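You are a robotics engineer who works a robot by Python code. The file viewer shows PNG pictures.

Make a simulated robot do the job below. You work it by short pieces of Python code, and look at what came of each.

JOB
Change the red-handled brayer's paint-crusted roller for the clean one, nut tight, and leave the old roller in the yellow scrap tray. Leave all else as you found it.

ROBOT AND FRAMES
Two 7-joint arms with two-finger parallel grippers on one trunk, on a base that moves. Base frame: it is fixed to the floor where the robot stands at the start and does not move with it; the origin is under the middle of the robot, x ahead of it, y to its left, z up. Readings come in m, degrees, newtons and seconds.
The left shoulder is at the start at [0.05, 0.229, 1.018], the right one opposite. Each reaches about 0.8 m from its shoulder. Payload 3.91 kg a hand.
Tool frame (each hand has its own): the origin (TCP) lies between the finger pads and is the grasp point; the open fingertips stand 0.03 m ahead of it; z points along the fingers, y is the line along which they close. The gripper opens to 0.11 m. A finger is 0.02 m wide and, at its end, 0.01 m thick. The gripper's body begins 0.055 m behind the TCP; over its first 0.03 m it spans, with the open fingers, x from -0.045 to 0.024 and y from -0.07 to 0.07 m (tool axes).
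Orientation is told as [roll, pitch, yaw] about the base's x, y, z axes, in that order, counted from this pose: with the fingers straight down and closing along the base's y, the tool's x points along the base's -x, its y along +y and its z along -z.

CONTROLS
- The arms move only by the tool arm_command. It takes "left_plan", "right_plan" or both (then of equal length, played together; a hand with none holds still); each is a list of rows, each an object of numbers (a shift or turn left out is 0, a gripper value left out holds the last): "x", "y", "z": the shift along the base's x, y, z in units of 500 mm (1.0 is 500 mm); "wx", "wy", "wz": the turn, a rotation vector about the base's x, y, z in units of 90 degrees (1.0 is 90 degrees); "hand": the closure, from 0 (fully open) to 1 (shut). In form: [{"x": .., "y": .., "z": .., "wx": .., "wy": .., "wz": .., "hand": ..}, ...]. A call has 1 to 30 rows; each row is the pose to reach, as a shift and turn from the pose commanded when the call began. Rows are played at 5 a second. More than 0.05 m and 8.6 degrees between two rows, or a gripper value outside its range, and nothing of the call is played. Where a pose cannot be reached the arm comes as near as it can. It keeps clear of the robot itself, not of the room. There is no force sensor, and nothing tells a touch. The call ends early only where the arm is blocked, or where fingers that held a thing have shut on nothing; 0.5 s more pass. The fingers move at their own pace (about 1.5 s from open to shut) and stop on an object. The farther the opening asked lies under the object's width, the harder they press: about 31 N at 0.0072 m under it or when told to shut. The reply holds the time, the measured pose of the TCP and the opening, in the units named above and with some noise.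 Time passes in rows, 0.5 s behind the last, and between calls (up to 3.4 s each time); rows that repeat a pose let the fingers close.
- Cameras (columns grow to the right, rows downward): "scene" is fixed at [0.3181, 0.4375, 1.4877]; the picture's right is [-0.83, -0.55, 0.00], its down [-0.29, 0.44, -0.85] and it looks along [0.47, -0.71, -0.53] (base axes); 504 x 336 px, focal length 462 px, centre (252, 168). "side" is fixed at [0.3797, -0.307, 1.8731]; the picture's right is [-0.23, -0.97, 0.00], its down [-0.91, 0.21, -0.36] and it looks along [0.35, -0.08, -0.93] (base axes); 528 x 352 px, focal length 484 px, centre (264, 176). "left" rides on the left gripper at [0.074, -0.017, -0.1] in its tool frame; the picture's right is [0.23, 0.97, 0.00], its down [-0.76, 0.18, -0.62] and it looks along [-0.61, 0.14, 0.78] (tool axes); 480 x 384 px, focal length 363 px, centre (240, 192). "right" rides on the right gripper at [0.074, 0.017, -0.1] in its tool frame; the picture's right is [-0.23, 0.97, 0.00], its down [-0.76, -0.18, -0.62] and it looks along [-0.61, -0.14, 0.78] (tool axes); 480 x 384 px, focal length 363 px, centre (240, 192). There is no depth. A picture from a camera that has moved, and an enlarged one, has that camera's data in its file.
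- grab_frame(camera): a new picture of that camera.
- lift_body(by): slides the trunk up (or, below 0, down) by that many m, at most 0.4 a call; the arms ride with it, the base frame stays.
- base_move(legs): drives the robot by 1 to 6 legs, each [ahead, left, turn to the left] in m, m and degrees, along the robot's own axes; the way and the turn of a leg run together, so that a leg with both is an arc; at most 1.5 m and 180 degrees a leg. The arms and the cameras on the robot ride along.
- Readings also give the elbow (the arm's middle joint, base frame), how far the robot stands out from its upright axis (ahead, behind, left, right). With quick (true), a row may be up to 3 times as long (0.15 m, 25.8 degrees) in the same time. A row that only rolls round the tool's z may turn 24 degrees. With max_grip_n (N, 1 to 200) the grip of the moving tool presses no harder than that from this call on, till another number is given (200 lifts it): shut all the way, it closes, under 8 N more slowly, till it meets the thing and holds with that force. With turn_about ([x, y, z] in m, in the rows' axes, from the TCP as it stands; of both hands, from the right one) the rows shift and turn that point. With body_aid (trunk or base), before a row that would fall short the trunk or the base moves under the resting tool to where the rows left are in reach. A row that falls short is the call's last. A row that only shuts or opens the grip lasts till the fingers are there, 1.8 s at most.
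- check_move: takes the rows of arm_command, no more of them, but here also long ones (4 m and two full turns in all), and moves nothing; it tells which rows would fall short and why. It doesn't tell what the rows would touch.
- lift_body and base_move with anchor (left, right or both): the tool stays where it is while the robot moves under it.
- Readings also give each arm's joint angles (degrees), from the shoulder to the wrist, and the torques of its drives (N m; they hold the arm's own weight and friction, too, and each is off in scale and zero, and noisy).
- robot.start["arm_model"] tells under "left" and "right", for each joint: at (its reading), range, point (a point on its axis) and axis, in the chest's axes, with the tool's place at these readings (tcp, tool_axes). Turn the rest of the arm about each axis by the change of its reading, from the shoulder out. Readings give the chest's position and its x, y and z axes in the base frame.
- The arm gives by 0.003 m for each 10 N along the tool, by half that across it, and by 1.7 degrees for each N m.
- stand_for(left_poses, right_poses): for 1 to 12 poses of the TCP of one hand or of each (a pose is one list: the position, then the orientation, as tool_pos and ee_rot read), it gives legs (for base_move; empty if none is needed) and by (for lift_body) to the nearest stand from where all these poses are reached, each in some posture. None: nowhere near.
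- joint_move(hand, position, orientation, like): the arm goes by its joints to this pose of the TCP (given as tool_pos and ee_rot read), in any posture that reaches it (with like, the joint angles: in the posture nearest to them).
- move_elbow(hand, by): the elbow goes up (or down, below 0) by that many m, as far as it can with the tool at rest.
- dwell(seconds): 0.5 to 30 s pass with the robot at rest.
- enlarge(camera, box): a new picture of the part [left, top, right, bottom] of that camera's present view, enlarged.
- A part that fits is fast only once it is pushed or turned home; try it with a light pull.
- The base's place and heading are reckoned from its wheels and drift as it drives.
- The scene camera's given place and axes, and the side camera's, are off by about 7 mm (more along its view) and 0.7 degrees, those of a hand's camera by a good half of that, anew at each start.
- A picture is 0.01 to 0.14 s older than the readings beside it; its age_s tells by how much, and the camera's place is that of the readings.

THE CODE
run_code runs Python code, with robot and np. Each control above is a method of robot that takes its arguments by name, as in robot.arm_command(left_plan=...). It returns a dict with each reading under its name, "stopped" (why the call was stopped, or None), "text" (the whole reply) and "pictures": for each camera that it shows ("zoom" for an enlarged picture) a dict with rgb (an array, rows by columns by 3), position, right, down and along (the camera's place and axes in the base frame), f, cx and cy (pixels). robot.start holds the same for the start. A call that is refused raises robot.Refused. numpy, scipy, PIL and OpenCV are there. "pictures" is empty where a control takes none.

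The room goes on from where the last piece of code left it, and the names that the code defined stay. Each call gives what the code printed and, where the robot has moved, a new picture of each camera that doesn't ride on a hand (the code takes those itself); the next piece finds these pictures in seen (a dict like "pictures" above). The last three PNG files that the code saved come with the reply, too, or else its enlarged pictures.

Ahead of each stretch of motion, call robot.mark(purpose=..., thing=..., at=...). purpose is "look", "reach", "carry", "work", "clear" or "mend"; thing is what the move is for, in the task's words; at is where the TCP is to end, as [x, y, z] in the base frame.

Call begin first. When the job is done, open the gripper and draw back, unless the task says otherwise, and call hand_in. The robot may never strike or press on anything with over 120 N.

Request:
begin()

```text
The code runs in /workdir/runs/start0.
t: 0.0
left_tool_pos: [0.4794, 0.2006, 1.0025]
left_ee_rot: [-0.1, 0.1, 0.0]
left_gripper_width: 0.11
left_joint angles: [98.7, 38.3, -70.2, 88.8, 97.0, -115.2, 53.4]
left_joint torques: [18.1, -0.65, 5.74, -0.2, 0.05, -0.02, -0.1]
left_elbow: [0.3011, 0.4066, 1.063]
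right_tool_pos: [0.3623, -0.206, 0.9652]
right_ee_rot: [0.0, 0.0, 0.0]
right_gripper_width: 0.1103
right_joint angles: [88.4, 50.4, -60.1, 119.7, -75.8, 115.2, -107.8]
right_joint torques: [9.68, 0.12, 6.53, -1.1, 0.08, -0.15, 0.08]
right_elbow: [0.2618, -0.4549, 1.0194]
trunk travel left (down, up): [-0.238, 0.265]
robot x, y, heading: [-0.0013, -0.001, -0.1]
stands out: [0.526, 0.295, 0.477, 0.525]
chest position: [0.0001, -0.0, 1.018]
chest axes: [[1.0, 0.0, 0.0], [0.0, 1.0, 0.0], [0.0, 0.0, 1.0]]
at 0 s; pictures: scene, side
```

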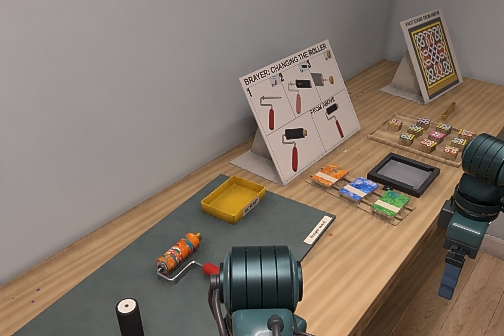

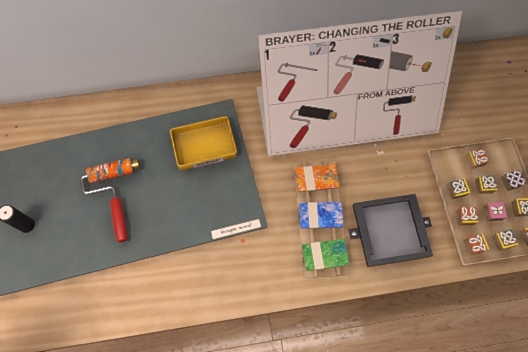

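```python
from PIL import Image
import json
print({k:(v if k not in('pictures','text') else '') for k,v in robot.start.items()})
def save(p,name): Image.fromarray(p['rgb']).save(name)
a=robot.enlarge(camera='side',box=[255,5,470,160]); save(a['pictures']['zoom'],'a.png')
b=robot.enlarge(camera='side',box=[65,145,165,250]); save(b['pictures']['zoom'],'b.png')
c=robot.enlarge(camera='scene',box=[145,220,235,295]); save(c['pictures']['zoom'],'c.png')
print({k:v for k,v in c['pictures']['zoom'].items() if k!='rgb'}, c['pictures']['zoom']['rgb'].shape)
```

```text
{'stopped': None, 'text': '', 't': 0.0, 'left_tool_pos': [0.4794, 0.2006, 1.0025], 'left_ee_rot': [-0.1, 0.1, 0.0], 'left_gripper_width': 0.11, 'left_joint angles': [98.7, 38.3, -70.2, 88.8, 97.0, -115.2, 53.4], 'left_joint torques': [18.1, -0.65, 5.74, -0.2, 0.05, -0.02, -0.1], 'left_elbow': [0.3011, 0.4066, 1.063], 'right_tool_pos': [0.3623, -0.206, 0.9652], 'right_ee_rot': [0.0, 0.0, 0.0], 'right_gripper_width': 0.1103, 'right_joint angles': [88.4, 50.4, -60.1, 119.7, -75.8, 115.2, -107.8], 'right_joint torques': [9.68, 0.12, 6.53, -1.1, 0.08, -0.15, 0.08], 'right_elbow': [0.2618, -0.4549, 1.0194], 'trunk travel left (down, up)': [-0.238, 0.265], 'robot x, y, heading': [-0.0013, -0.001, -0.1], 'stands out': [0.526, 0.295, 0.477, 0.525], 'chest position': [0.0001, -0.0, 1.018], 'chest axes': [[1.0, 0.0, 0.0], [0.0, 1.0, 0.0], [0.0, 0.0, 1.0]], 'pictures': '', 'arm_model': {'left': {'at': [98.74, 38.25, -70.22, 88.85, 97.03, -115.17, 53.38], 'range': [[-66.0, 170.0], [-23.0, 147.0], [-147.0, 147.0], [2.0, 144.0], [-164.0, 164.0], [-115.0, 115.0], [-172.0, 172.0]], 'point': [[0.05, 0.1646, 0.0], [0.05, 0.229, 0.0], [0.1222, 0.2866, 0.0111], [0.3011, 0.4061, 0.0454], [0.3682, 0.3491, 0.0885], [0.4784, 0.2009, 0.1752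], [0.4784, 0.2009, 0.1202]], 'axis': [[0.0, -1.0, 0.0], [-0.1519, 0.0, 0.9884], [-0.7762, -0.6191, -0.1193], [0.35, -0.2657, -0.8983], [-0.5399, 0.7264, -0.4252], [-0.8026, -0.5966, 0.0], [0.0, 0.0, 1.0]], 'slides': [False, False, False, False, False, False, False], 'tcp': [0.4784, 0.2009, -0.0148], 'tool_axes': [[-1.0, -0.0001, 0.0], [-0.0001, 1.0, 0.0], [0.0, 0.0, -1.0]]}, 'right': {'at': [88.39, 50.38, -60.12, 119.7, -75.82, 115.16, -107.77], 'range': [[-66.0, 170.0], [-23.0, 147.0], [-147.0, 147.0], [2.0, 144.0], [-164.0, 164.0], [-115.0, 115.0], [-172.0, 172.0]], 'point': [[0.05, -0.1646, 0.0], [0.05, -0.229, 0.0], [0.1093, -0.3006, -0.0017], [0.2612, -0.4567, 0.004], [0.3056, -0.3819, 0.0493], [0.3619, -0.2061, 0.136], [0.3619, -0.2061, 0.081]], 'axis': [[0.0, -1.0, 0.0], [-0.028, 0.0, -0.9996], [0.6374, -0.7703, -0.0179], [-0.3593, -0.3176, 0.8775], [0.2762, 0.862, 0.4251], [-0.9523, 0.3053, -0.0002], [0.0001, -0.0002, -1.0]], 'slides': [False, False, False, False, False, False, False], 'tcp': [0.362, -0.2061, -0.054], 'tool_axes': [[-1.0, 0.0, -0.0001], [0.0, 1.0, -0.0002], [0.0001, -0.0002, -1.0]]}}}
{'position': array([0.3181, 0.4375, 1.4877]), 'right': array([-0.8331, -0.5531,  0.    ]), 'down': array([-0.2935,  0.4421, -0.8476]), 'along': array([ 0.4688, -0.7062, -0.5306]), 'f': 2067.9, 'cx': 529.8, 'cy': -233.0, 'age_s': 0.032} (336, 504, 3)
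at 0 s; pictures: a.png, b.png, c.png
```

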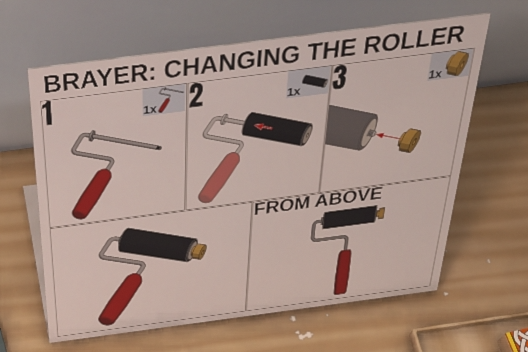

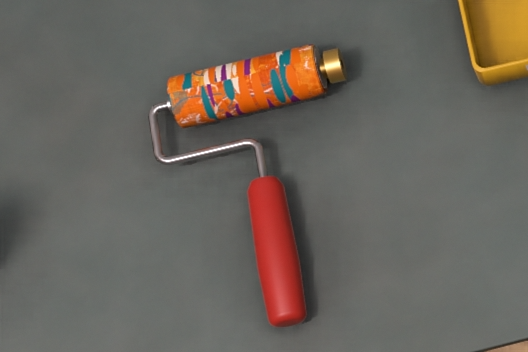

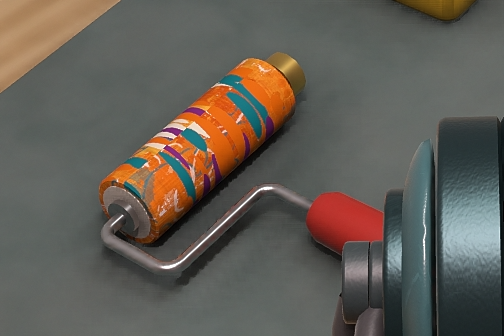

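```python
def zoom(cam,box,name=None):
    p=robot.enlarge(camera=cam,box=box)['pictures']['zoom']
    if name: save(p,name)
    return p
zoom('side',[380,15,465,90],'a.png')
zoom('side',[260,35,390,100],'b.png')
zoom('scene',[235,35,365,190],'c.png')
```

```text
at 0 s; pictures: a.png, b.png, c.png
```

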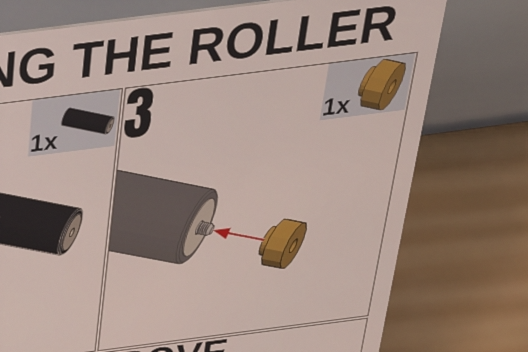

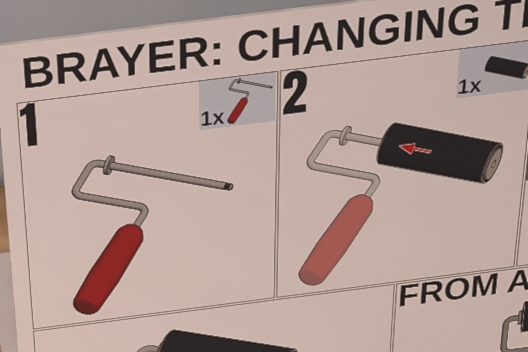

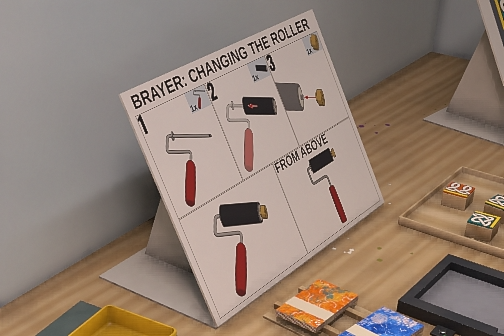

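```python
zoom('side',[85,140,173,199],'a.png')
zoom('side',[0,190,88,249],'b.png')
zoom('scene',[90,280,174,336],'c.png')
```

```text
at 0 s; pictures: a.png, b.png, c.png
```

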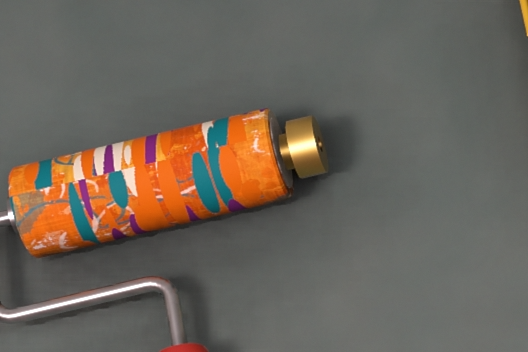

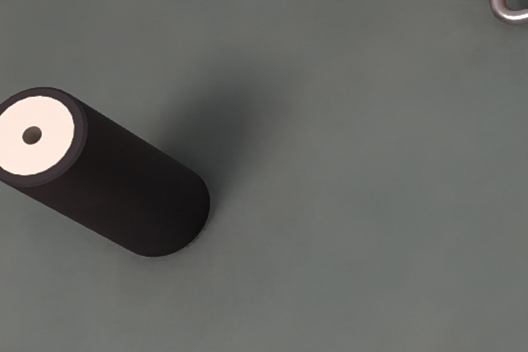

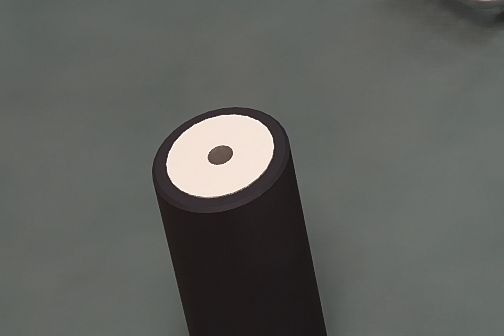

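```python
def grab(cam,name=None):
    p=robot.grab_frame(camera=cam)['pictures'][cam]
    if name: save(p,name)
    return p
L0=grab('left','a.png'); R0=grab('right','b.png')
zoom('scene',[190,165,280,230],'c.png')
print({k:v for k,v in L0.items() if k!='rgb'})
```

```text
{'position': array([0.4031, 0.1844, 1.1026]), 'right': array([-2.272e-01,  9.738e-01,  3.000e-04]), 'down': array([0.7608, 0.1773, 0.6243]), 'along': array([ 0.6079,  0.1421, -0.7812]), 'f': 362.6, 'cx': 240.0, 'cy': 192.0, 'age_s': 0.02}
at 0 s; pictures: a.png, b.png, c.png
```

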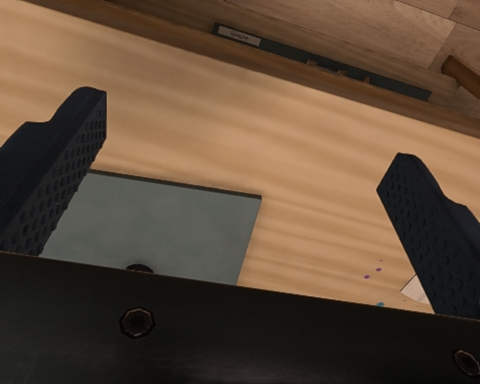

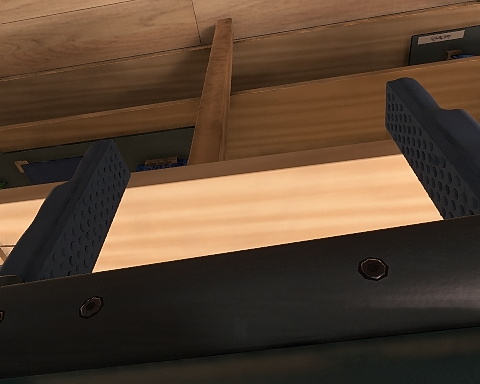

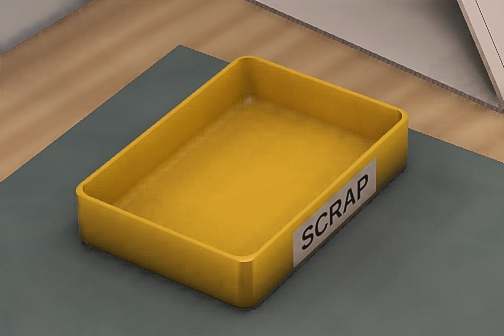

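```python
def ray(p,u,v):
    d=np.array(p['along'])+np.array(p['right'])*(u-p['cx'])/p['f']+np.array(p['down'])*(v-p['cy'])/p['f']
    return np.array(p['position']),d/np.linalg.norm(d)
def tri(*obs):
    A=np.zeros((3,3));b=np.zeros(3);rs=[]
    for p,u,v in obs:
        o,d=ray(p,u,v);M=np.eye(3)-np.outer(d,d);A+=M;b+=M@o;rs.append((o,M))
    x=np.linalg.solve(A,b)
    return x,[round(float(np.linalg.norm(M@(x-o))),4) for o,M in rs]
def proj(p,x):
    d=np.array(x)-p['position'];z=d@p['along']
    return np.array([p['cx']+p['f']*(d@p['right'])/z,p['cy']+p['f']*(d@p['down'])/z])
def onz(p,u,v,z):
    o,d=ray(p,u,v);return o+d*(z-o[2])/d[2]
np.set_printoptions(precision=4,suppress=True)
S0=robot.start['pictures']['scene'];D0=robot.start['pictures']['side']
sb=zoom('scene',[145,220,235,295]); db=zoom('side',[65,145,165,250])
dn=zoom('side',[85,140,173,199]); dr=zoom('side',[0,190,88,249]); sr=zoom('scene',[90,280,174,336])
st=zoom('scene',[190,165,280,230]); dt=zoom('side',[160,110,250,175],'a.png')
print('roller top',tri((dr,32,135),(sr,220,154)))
print('bend1',tri((db,259,144),(sb,266,188)))
print('bend2',tri((db,161,158),(sb,170,268)))
print('bend3',tri((db,154,109),(sb,108,232)))
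print('handle top',tri((db,266,178),(sb,314,209)))
print('nut',tri((db,333,66),(sb,283,75)))
print('mat corner',tri((D0,233,99),(S0,222,174)),tri((D0,267,228),(S0,336,216)))
zoom('scene',[290,200,350,256],'b.png');zoom('side',[200,200,288,259],'c.png')
```

```text
roller top (array([0.7625, 0.1358, 0.9299]), [0.0099, 0.0099])
bend1 (array([ 0.8016, -0.0623,  0.8445]), [0.0103, 0.0103])
bend2 (array([0.803 , 0.0006, 0.8489]), [0.0118, 0.0118])
bend3 (array([0.838 , 0.0009, 0.851 ]), [0.0119, 0.0119])
handle top (array([ 0.7762, -0.064 ,  0.8443]), [0.0107, 0.0107])
nut (array([ 0.8411, -0.1203,  0.8516]), [0.0124, 0.0124])
mat corner (array([ 0.9665, -0.3722,  0.8315]), [0.0151, 0.0151]) (array([ 0.637 , -0.3779,  0.8258]), [0.0114, 0.0114])
at 0 s; pictures: a.png, b.png, c.png
```

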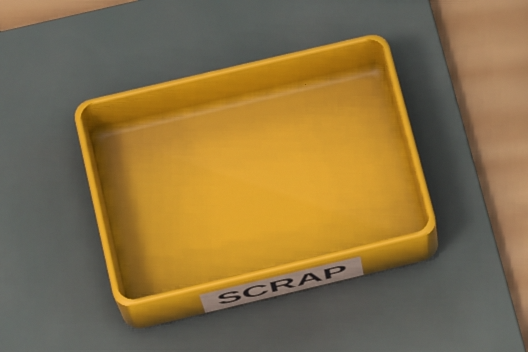

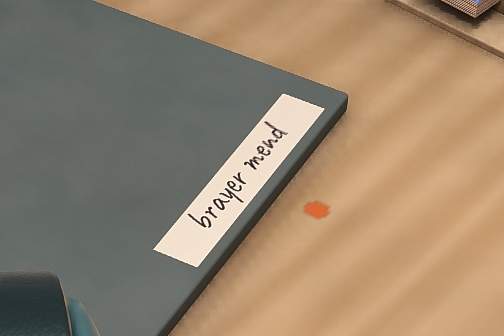

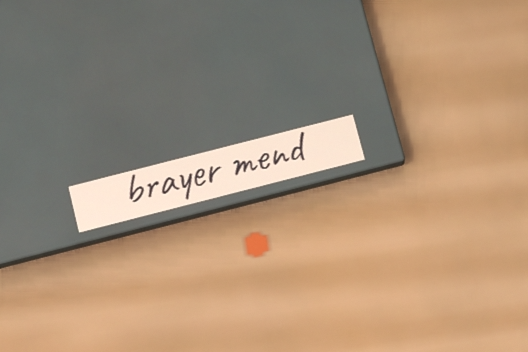

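```python
import cv2
from PIL import ImageDraw
def mosaic(cam,k=6):
    p=grab(cam);H,W=p['rgb'].shape[:2]
    out=np.zeros((H*k,W*k,3),np.uint8)
    w,h=W/k,H/k
    for i in range(k):
        for j in range(k):
            z=zoom(cam,[j*w,i*h,(j+1)*w,(i+1)*h])
            s=p['f']*k/z['f']
            # pixel-centre convention: continuous coords, pixel i covers [i,i+1]
            M=np.array([[s,0,p['cx']*k-s*z['cx']+0.5*s-0.5],[0,s,p['cy']*k-s*z['cy']+0.5*s-0.5]])
            wv=cv2.warpAffine(z['rgb'],M,(W*k,H*k),flags=cv2.INTER_LINEAR,borderMode=cv2.BORDER_REPLICATE)
            out[i*H:(i+1)*H,j*W:(j+1)*W]=wv[i*H:(i+1)*H,j*W:(j+1)*W]
            if i==1 and j==1: print(cam,z['f'],z['cx'],z['cy'],p['f'],M)
    q=dict(p);q.update(rgb=out,f=p['f']*k,cx=p['cx']*k,cy=p['cy']*k)
    return q
import time;t0=time.time()
MS0=mosaic('scene');MD0=mosaic('side');print(time.time()-t0)
save(MS0,'MS0.png');save(MD0,'MD0.png')
```

```text
scene 2769.5 1008.0 672.0 461.6 [[  1.       0.     503.9636]
 [  0.       1.     335.9758]]
side 2901.3 1056.0 704.0 483.6 [[  1.0001   0.     527.8909]
 [  0.       1.0001 351.9273]]
16.314780950546265
at 0 s; pictures: 094_zoom.png, 095_zoom.png, 096_zoom.png
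```

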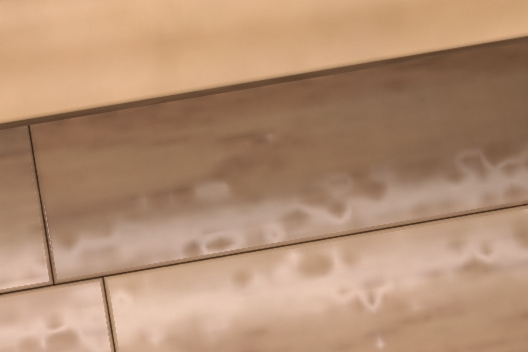

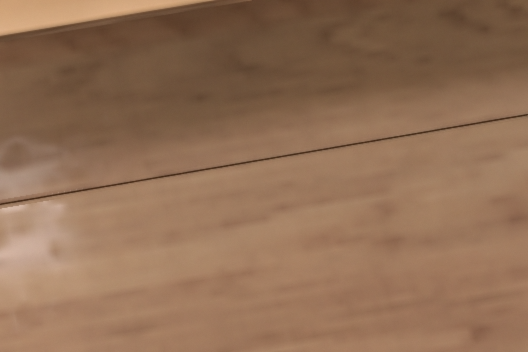

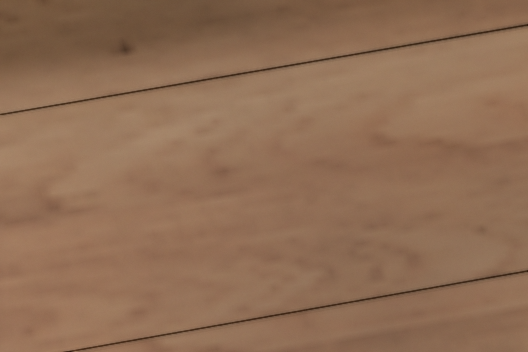

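View /workdir/runs/start0/MS0.png

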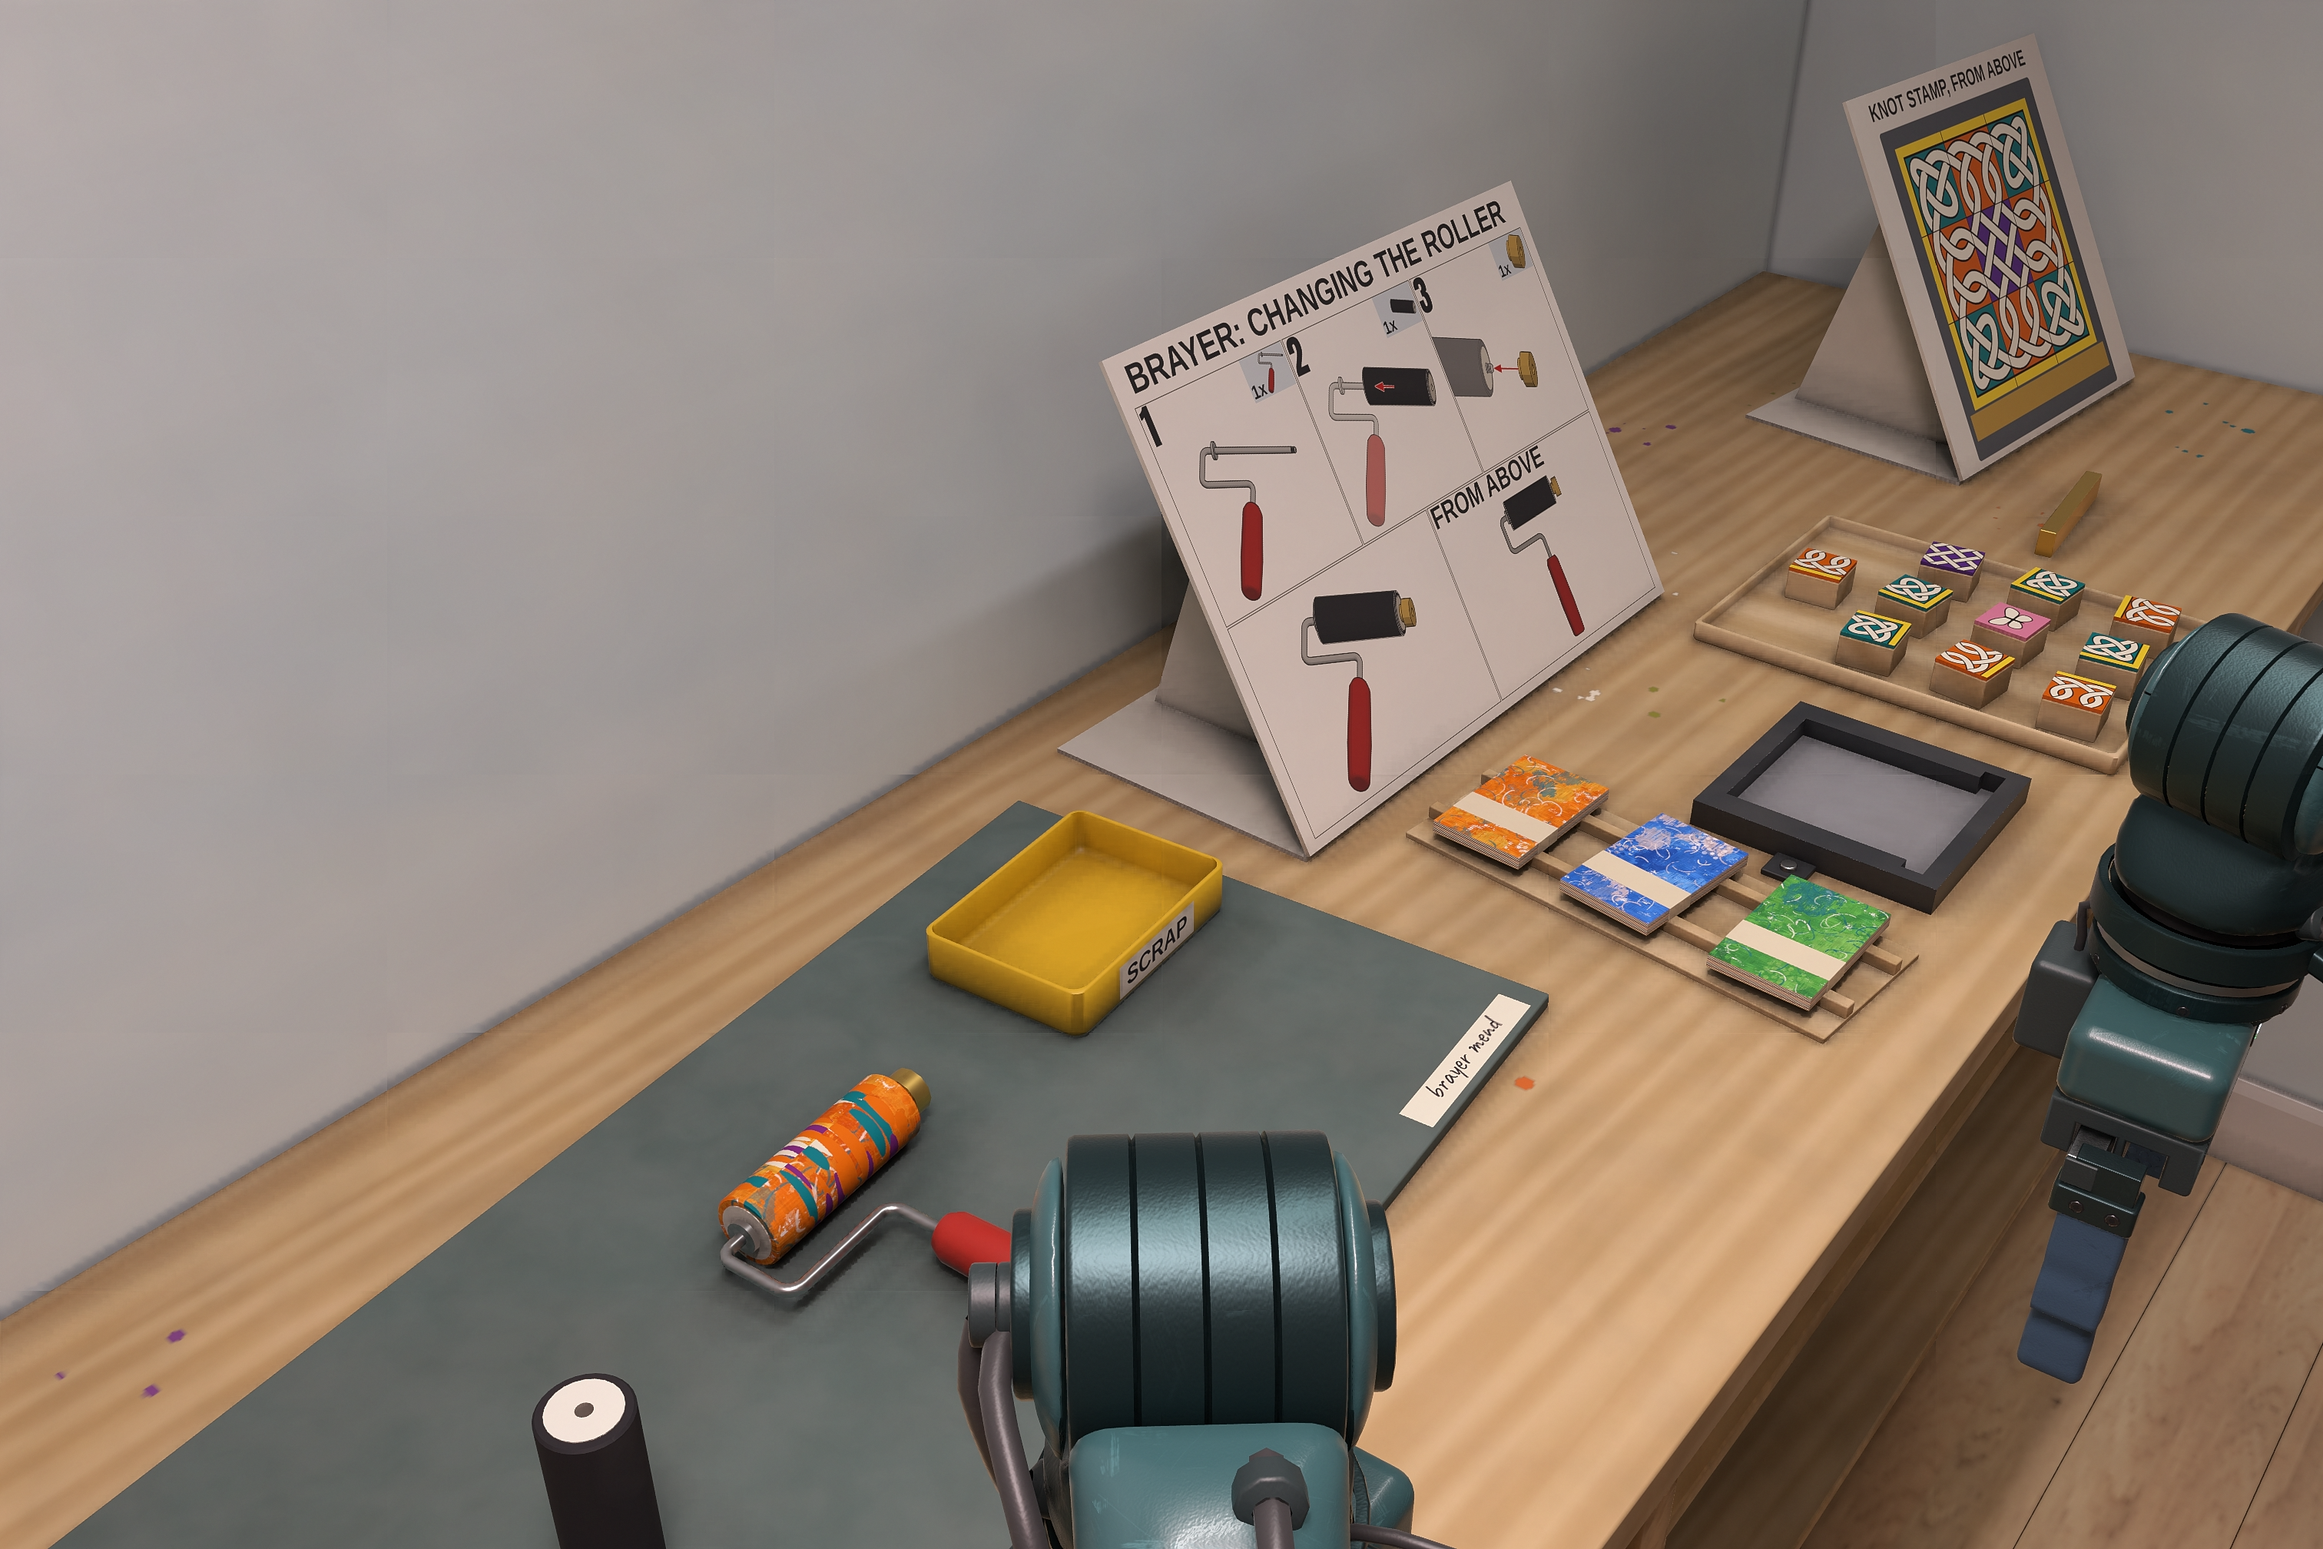

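View /workdir/runs/start0/MD0.png

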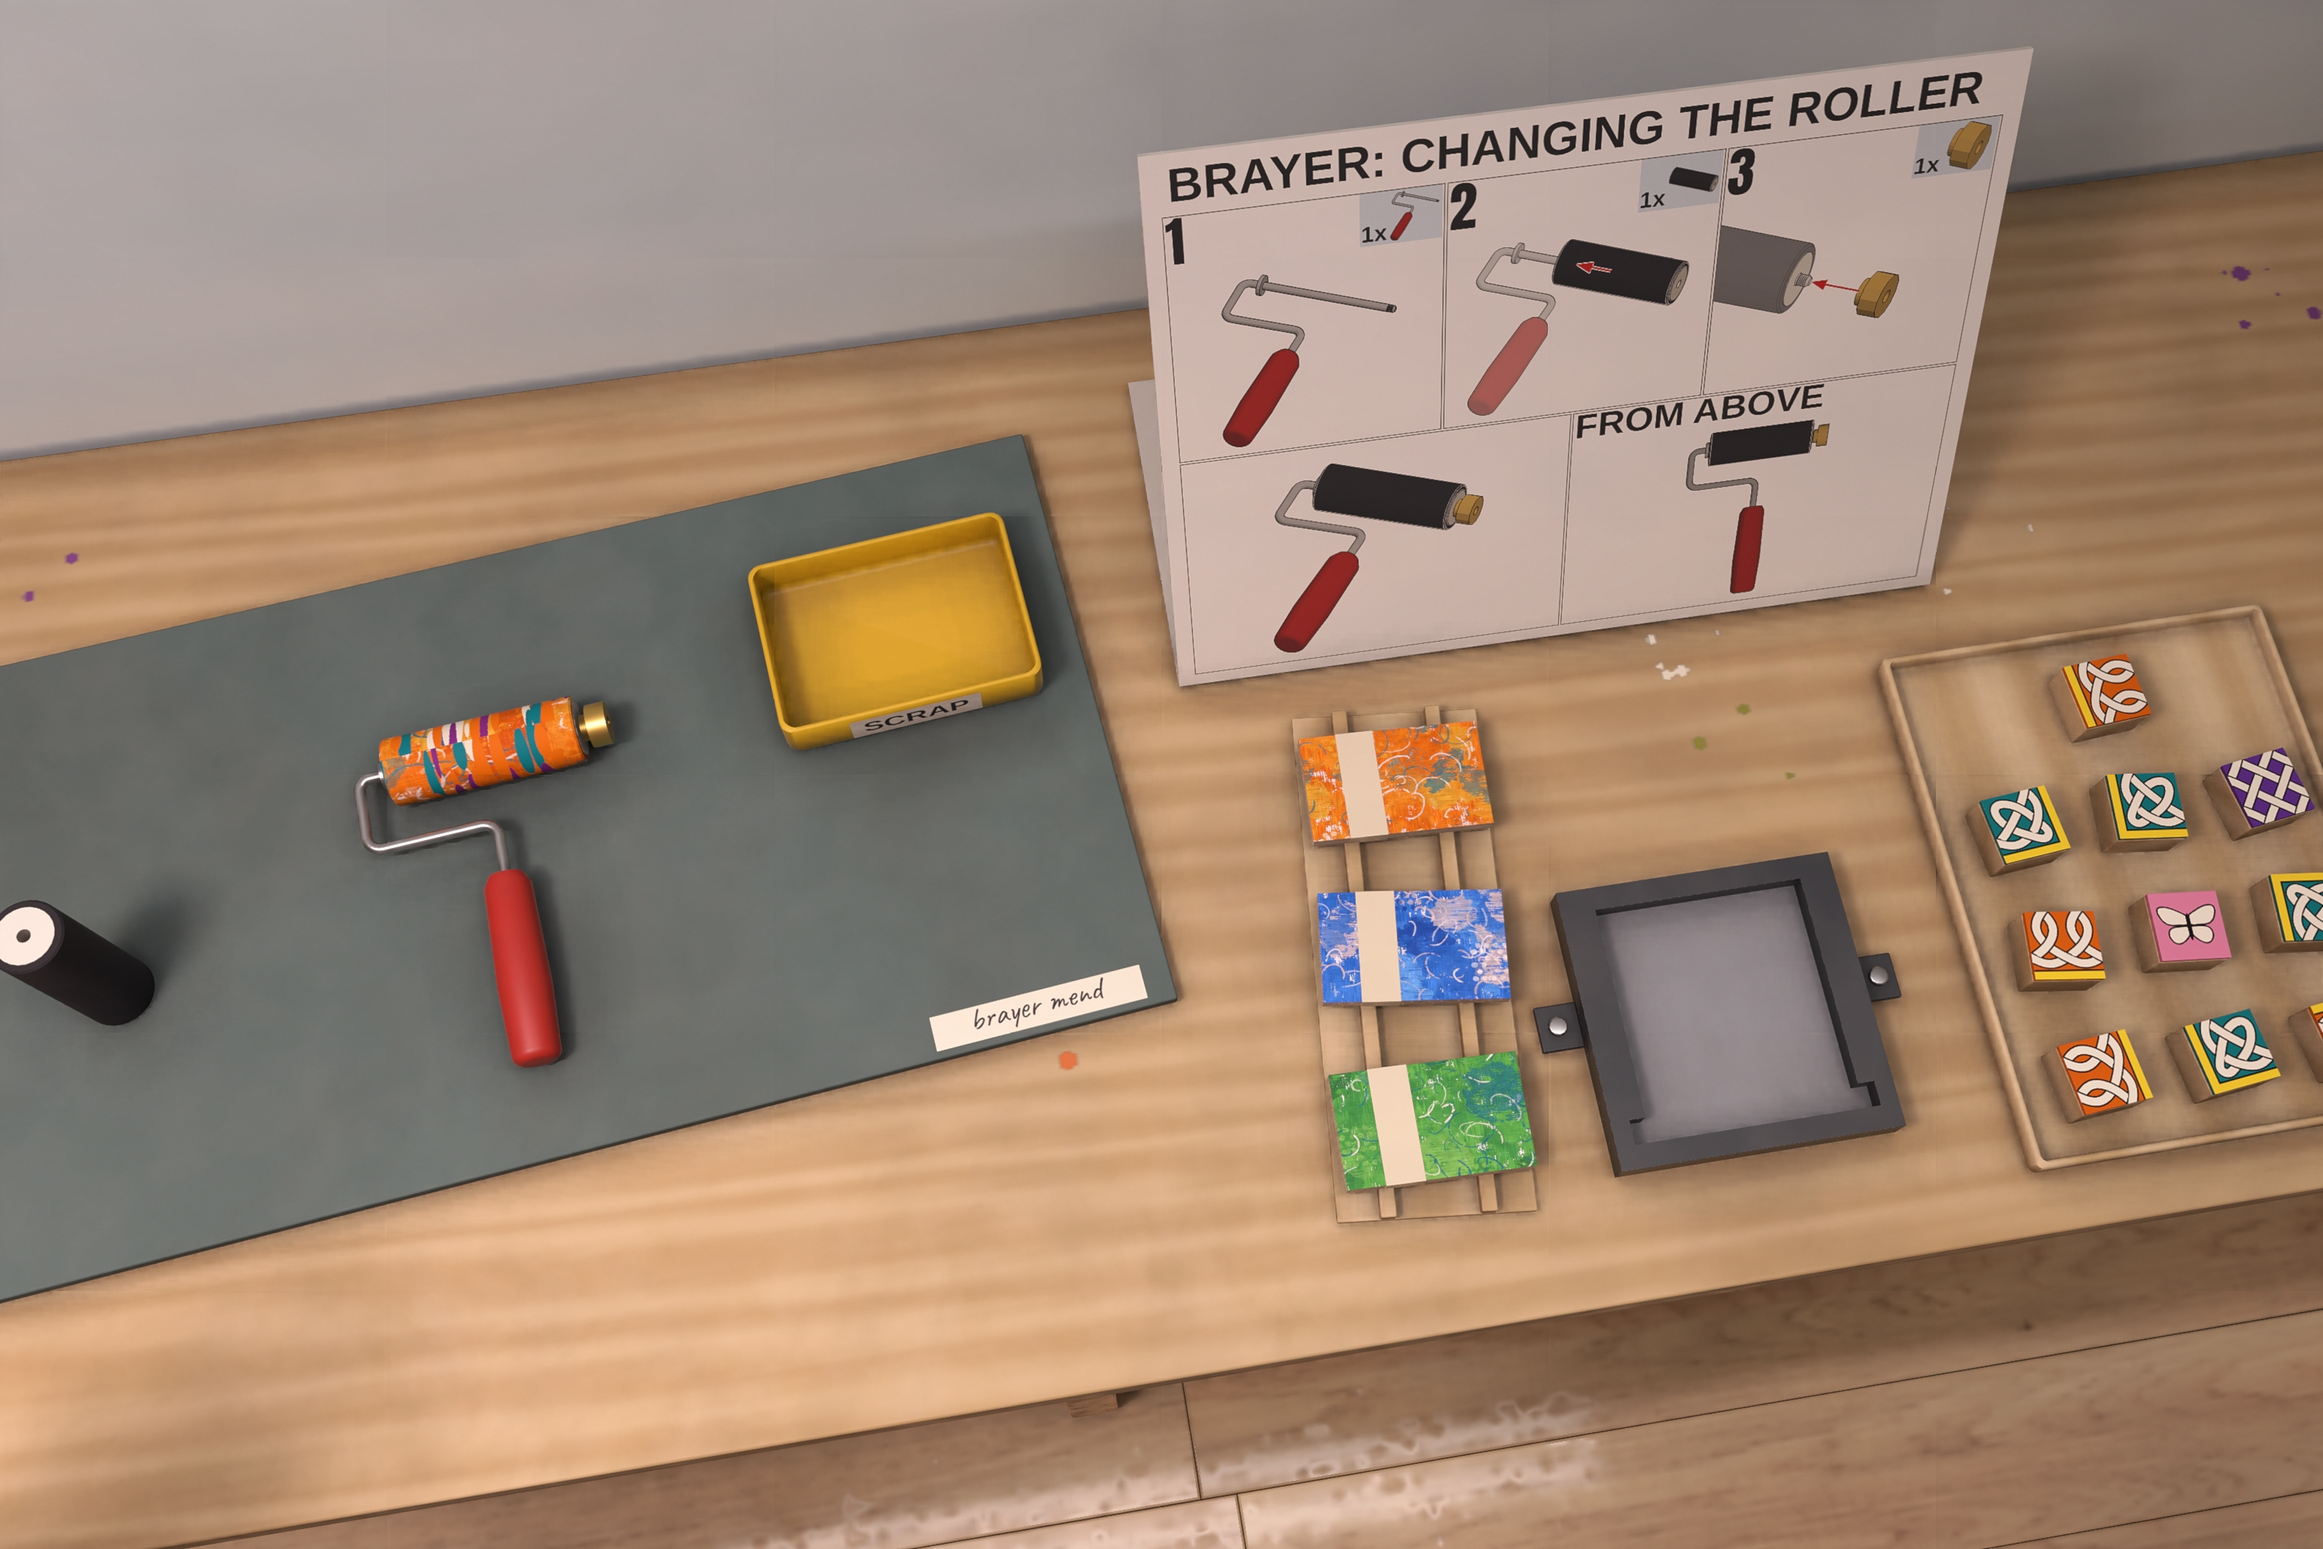

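```python
def mosaic(cam,k=6,box=None):
    p=grab(cam);H,W=p['rgb'].shape[:2]
    w,h=W/k,H/k
    if box is None: box=[0,0,W,H]
    nx=int(np.ceil((box[2]-box[0])/w-1e-6));ny=int(np.ceil((box[3]-box[1])/h-1e-6))
    x0=max(0,min(box[0],W-nx*w));y0=max(0,min(box[1],H-ny*h))
    out=np.zeros((H*ny,W*nx,3),np.uint8)
    for i in range(ny):
        for j in range(nx):
            z=zoom(cam,[x0+j*w,y0+i*h,x0+(j+1)*w,y0+(i+1)*h])
            out[i*H:(i+1)*H,j*W:(j+1)*W]=z['rgb']
            if i==0 and j==0: z0=z
    q=dict(z0);q.update(rgb=out,cam=cam)
    return q
ML0=mosaic('left',3);MR0=mosaic('right',3)
from scipy.spatial.transform import Rotation as Rot
R0t=np.diag([-1.,1,-1])
def e2R(e): return Rot.from_euler('xyz',e,degrees=True).as_matrix()@R0t
def R2e(R): return Rot.from_matrix(R@R0t).as_euler('xyz',degrees=True)
def overlay(p,lines,name,crop=None,col=(0,255,0),scale=1):
    im=p['rgb'].copy()
    for l in lines:
        pts=np.array([proj(p,x) for x in l])
        if len(pts)==1: cv2.circle(im,tuple(np.round((pts[0]-.5)*16).astype(int)),48,col,1,cv2.LINE_AA,4)
        else: cv2.polylines(im,[np.round((pts-.5)*16).astype(np.int32)],False,col,1,cv2.LINE_AA,4)
    if crop: im=im[crop[1]:crop[3],crop[0]:crop[2]]
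    if scale!=1: im=cv2.resize(im,None,fx=scale,fy=scale,interpolation=cv2.INTER_AREA if scale<1 else cv2.INTER_CUBIC)
    Image.fromarray(im).save(name)
def fingerlines(pos,R,w):
    L=[]
    for s in(-1,1):
        L.append([pos+R@np.array(v) for v in[(0.01,s*w/2,-0.03),(0.01,s*w/2,0.03),(-0.01,s*w/2,0.03),(-0.01,s*w/2,-0.03)]])
    return L
def bright(p,g=0.55):
    q=dict(p);q['rgb']=(255*(p['rgb']/255.)**g).astype(np.uint8);return q
s=robot.start
overlay(bright(ML0),fingerlines(np.array(s['left_tool_pos']),e2R(s['left_ee_rot']),0.11),'a.png')
overlay(bright(MR0),fingerlines(np.array(s['right_tool_pos']),e2R(s['right_ee_rot']),0.11),'b.png')
for i in range(3):
    r=robot.grab_frame(camera='right');print([k for k in r],r['pictures']['right']['position'],r['pictures']['right']['along'],r.get('right_tool_pos'))
print(r['text'])
```

```text
['stopped', 'text', 'taken', 'pictures'] [ 0.2876 -0.1886  1.0641] [ 0.6068 -0.1433 -0.7819] None
['stopped', 'text', 'taken', 'pictures'] [ 0.2876 -0.1886  1.0641] [ 0.6068 -0.1433 -0.7819] None
['stopped', 'text', 'taken', 'pictures'] [ 0.2876 -0.1886  1.0641] [ 0.6068 -0.1433 -0.7819] None
taken
at 0 s; pictures: a.png, b.png
```

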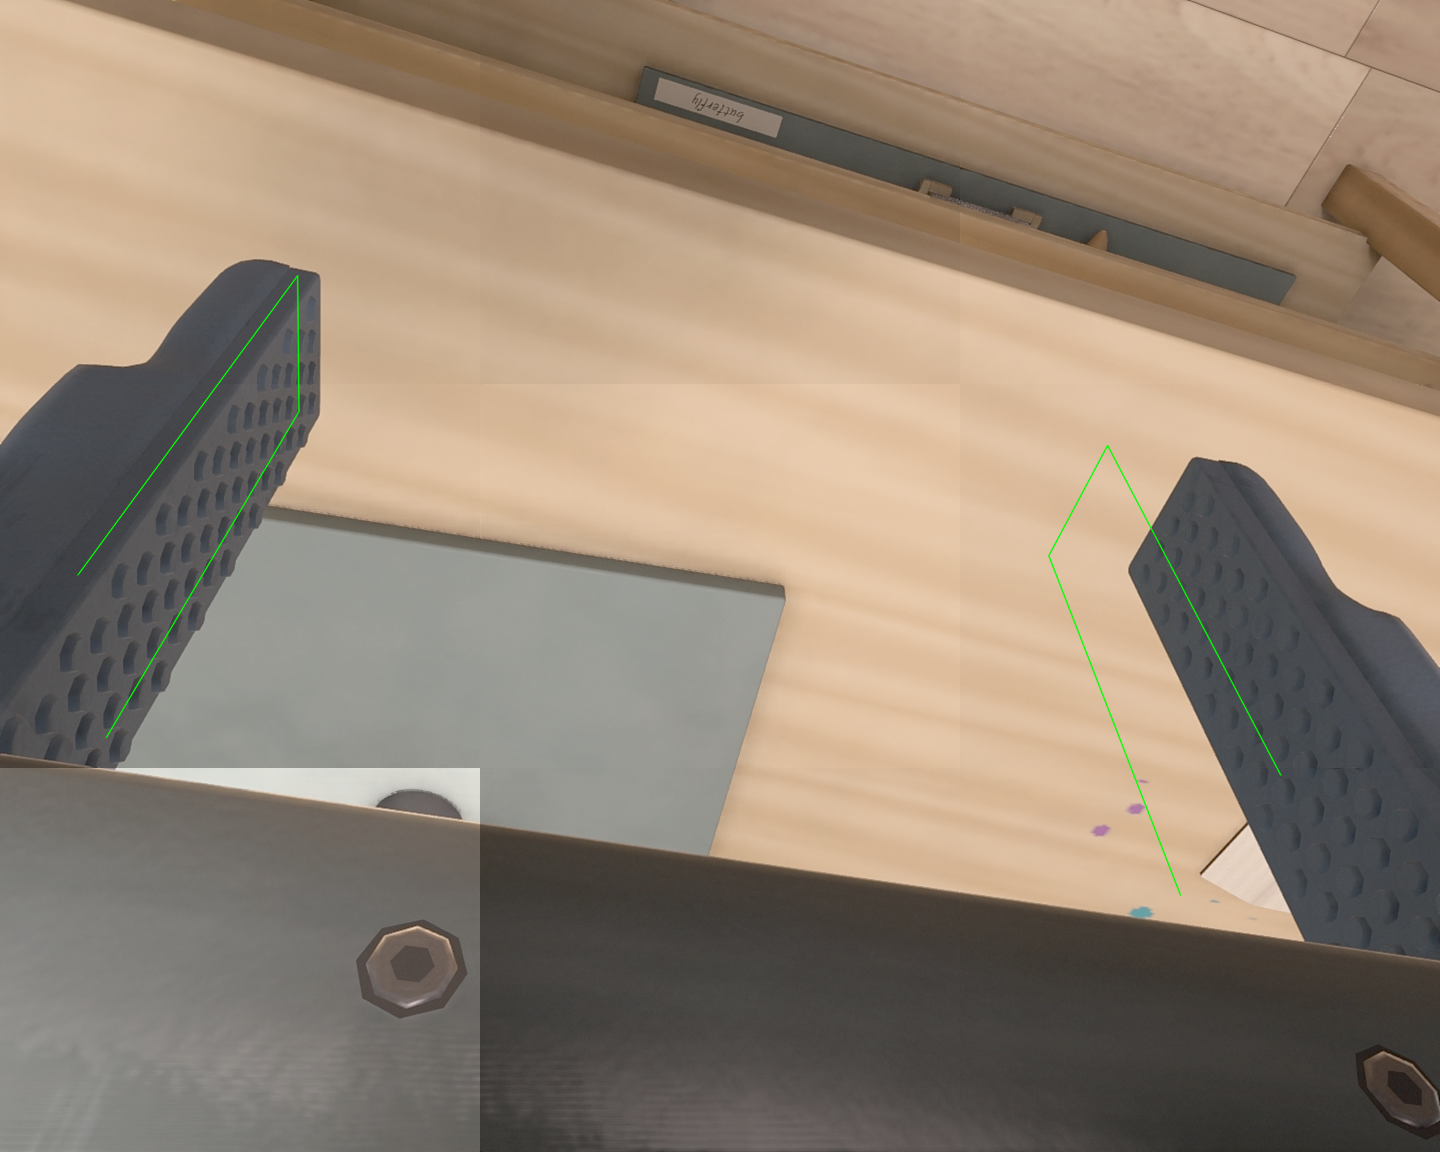

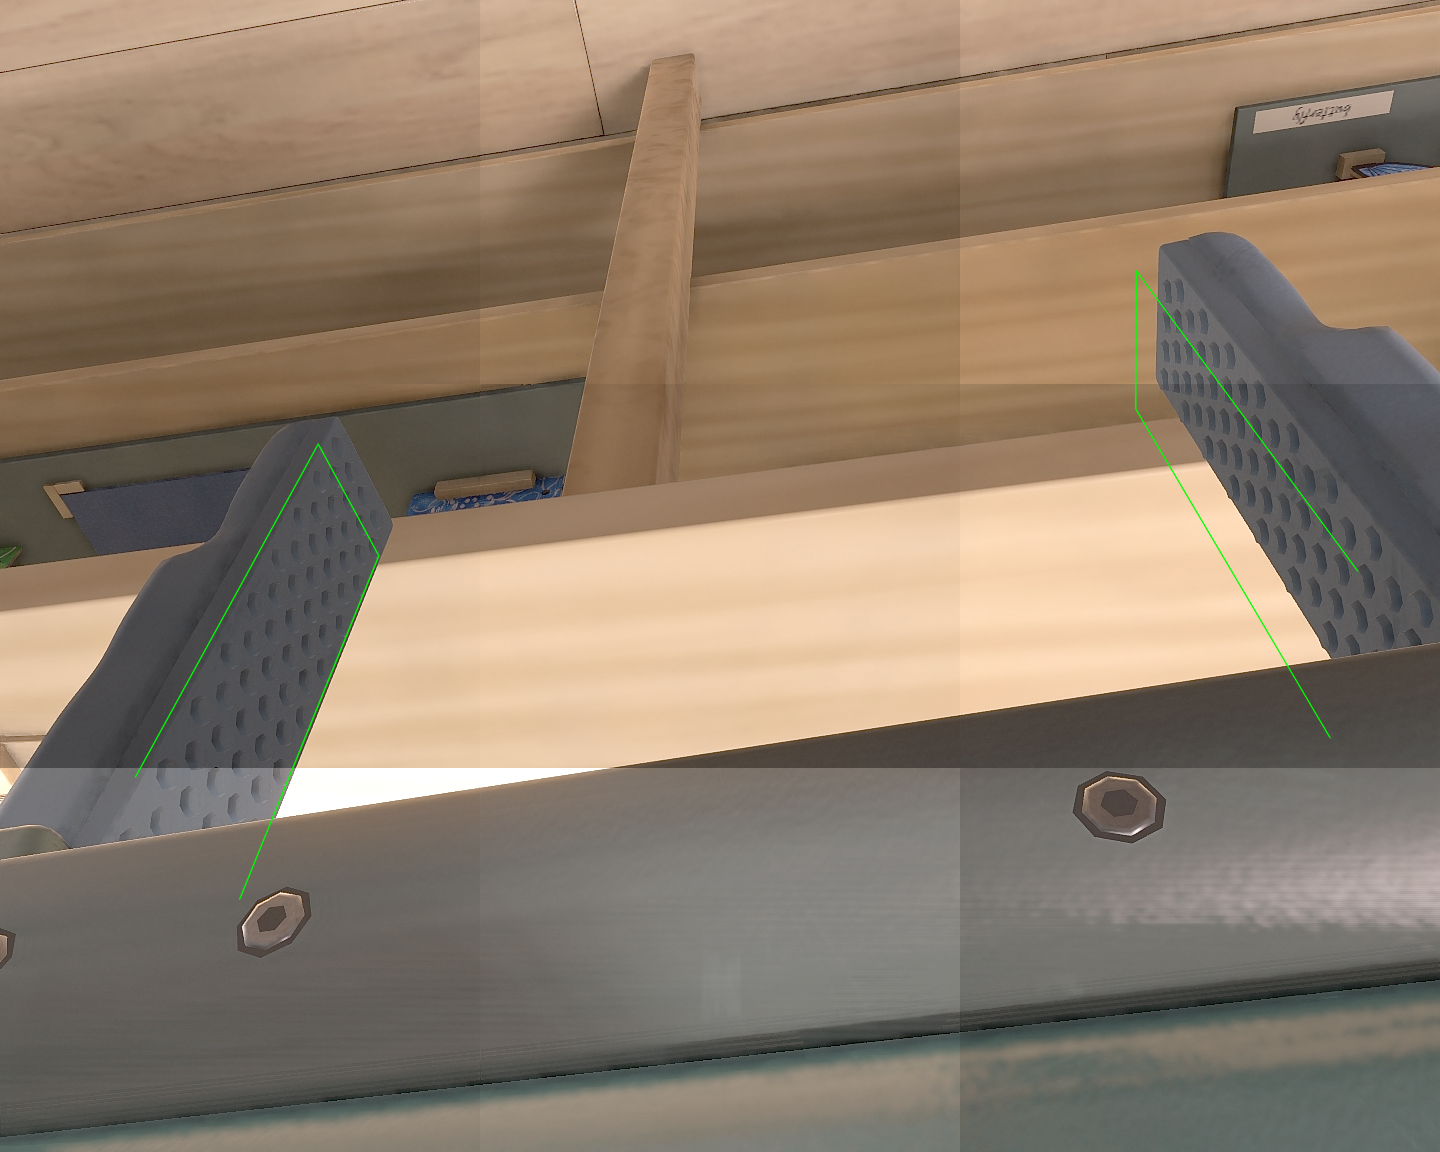

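```python
from scipy.optimize import least_squares
def camR(p):
    M=np.array([p['right'],p['down'],p['along']]).T
    u,_,vt=np.linalg.svd(M);return u@vt
CAL={c:np.zeros(6) for c in('scene','side','left','right')}
def corr(p,cam=None,c=None):
    cam=cam or p['cam'];c=CAL[cam] if c is None else c
    R=camR(p);R2=R@Rot.from_rotvec(c[3:]).as_matrix()
    q=dict(p);q.update(position=np.array(p['position'])+R@c[:3],right=R2[:,0],down=R2[:,1],along=R2[:,2]);return q
def scaled(p,k,cam):
    q=dict(p);q.update(f=p['f']*k,cx=p['cx']*k,cy=p['cy']*k,cam=cam);return q
Sd=scaled(MS0,2352/3024,'scene');Dd=scaled(MD0,2352/3168,'side')
# nominal mounts from the start readings
for h,p in(('left',ML0),('right',MR0)):
    R=e2R(s[h+'_ee_rot']);print(h,R.T@(p['position']-s[h+'_tool_pos']),(R.T@camR(p)).T, np.array(s['arm_model'][h]['tcp'])+s['chest position'])
```

```text
left [ 0.0765 -0.0164 -0.0999] [[ 0.2272  0.9738 -0.0016]
 [-0.7597  0.1762 -0.6259]
 [-0.6093  0.1434  0.7799]] [0.4785 0.2009 1.0032]
right [ 0.0747  0.0174 -0.0989] [[-0.2281  0.9736  0.0014]
 [-0.7614 -0.1775 -0.6235]
 [-0.6068 -0.1433  0.7818]] [ 0.3621 -0.2061  0.964 ]
at 0 s; pictures: none, as the robot has not moved
```

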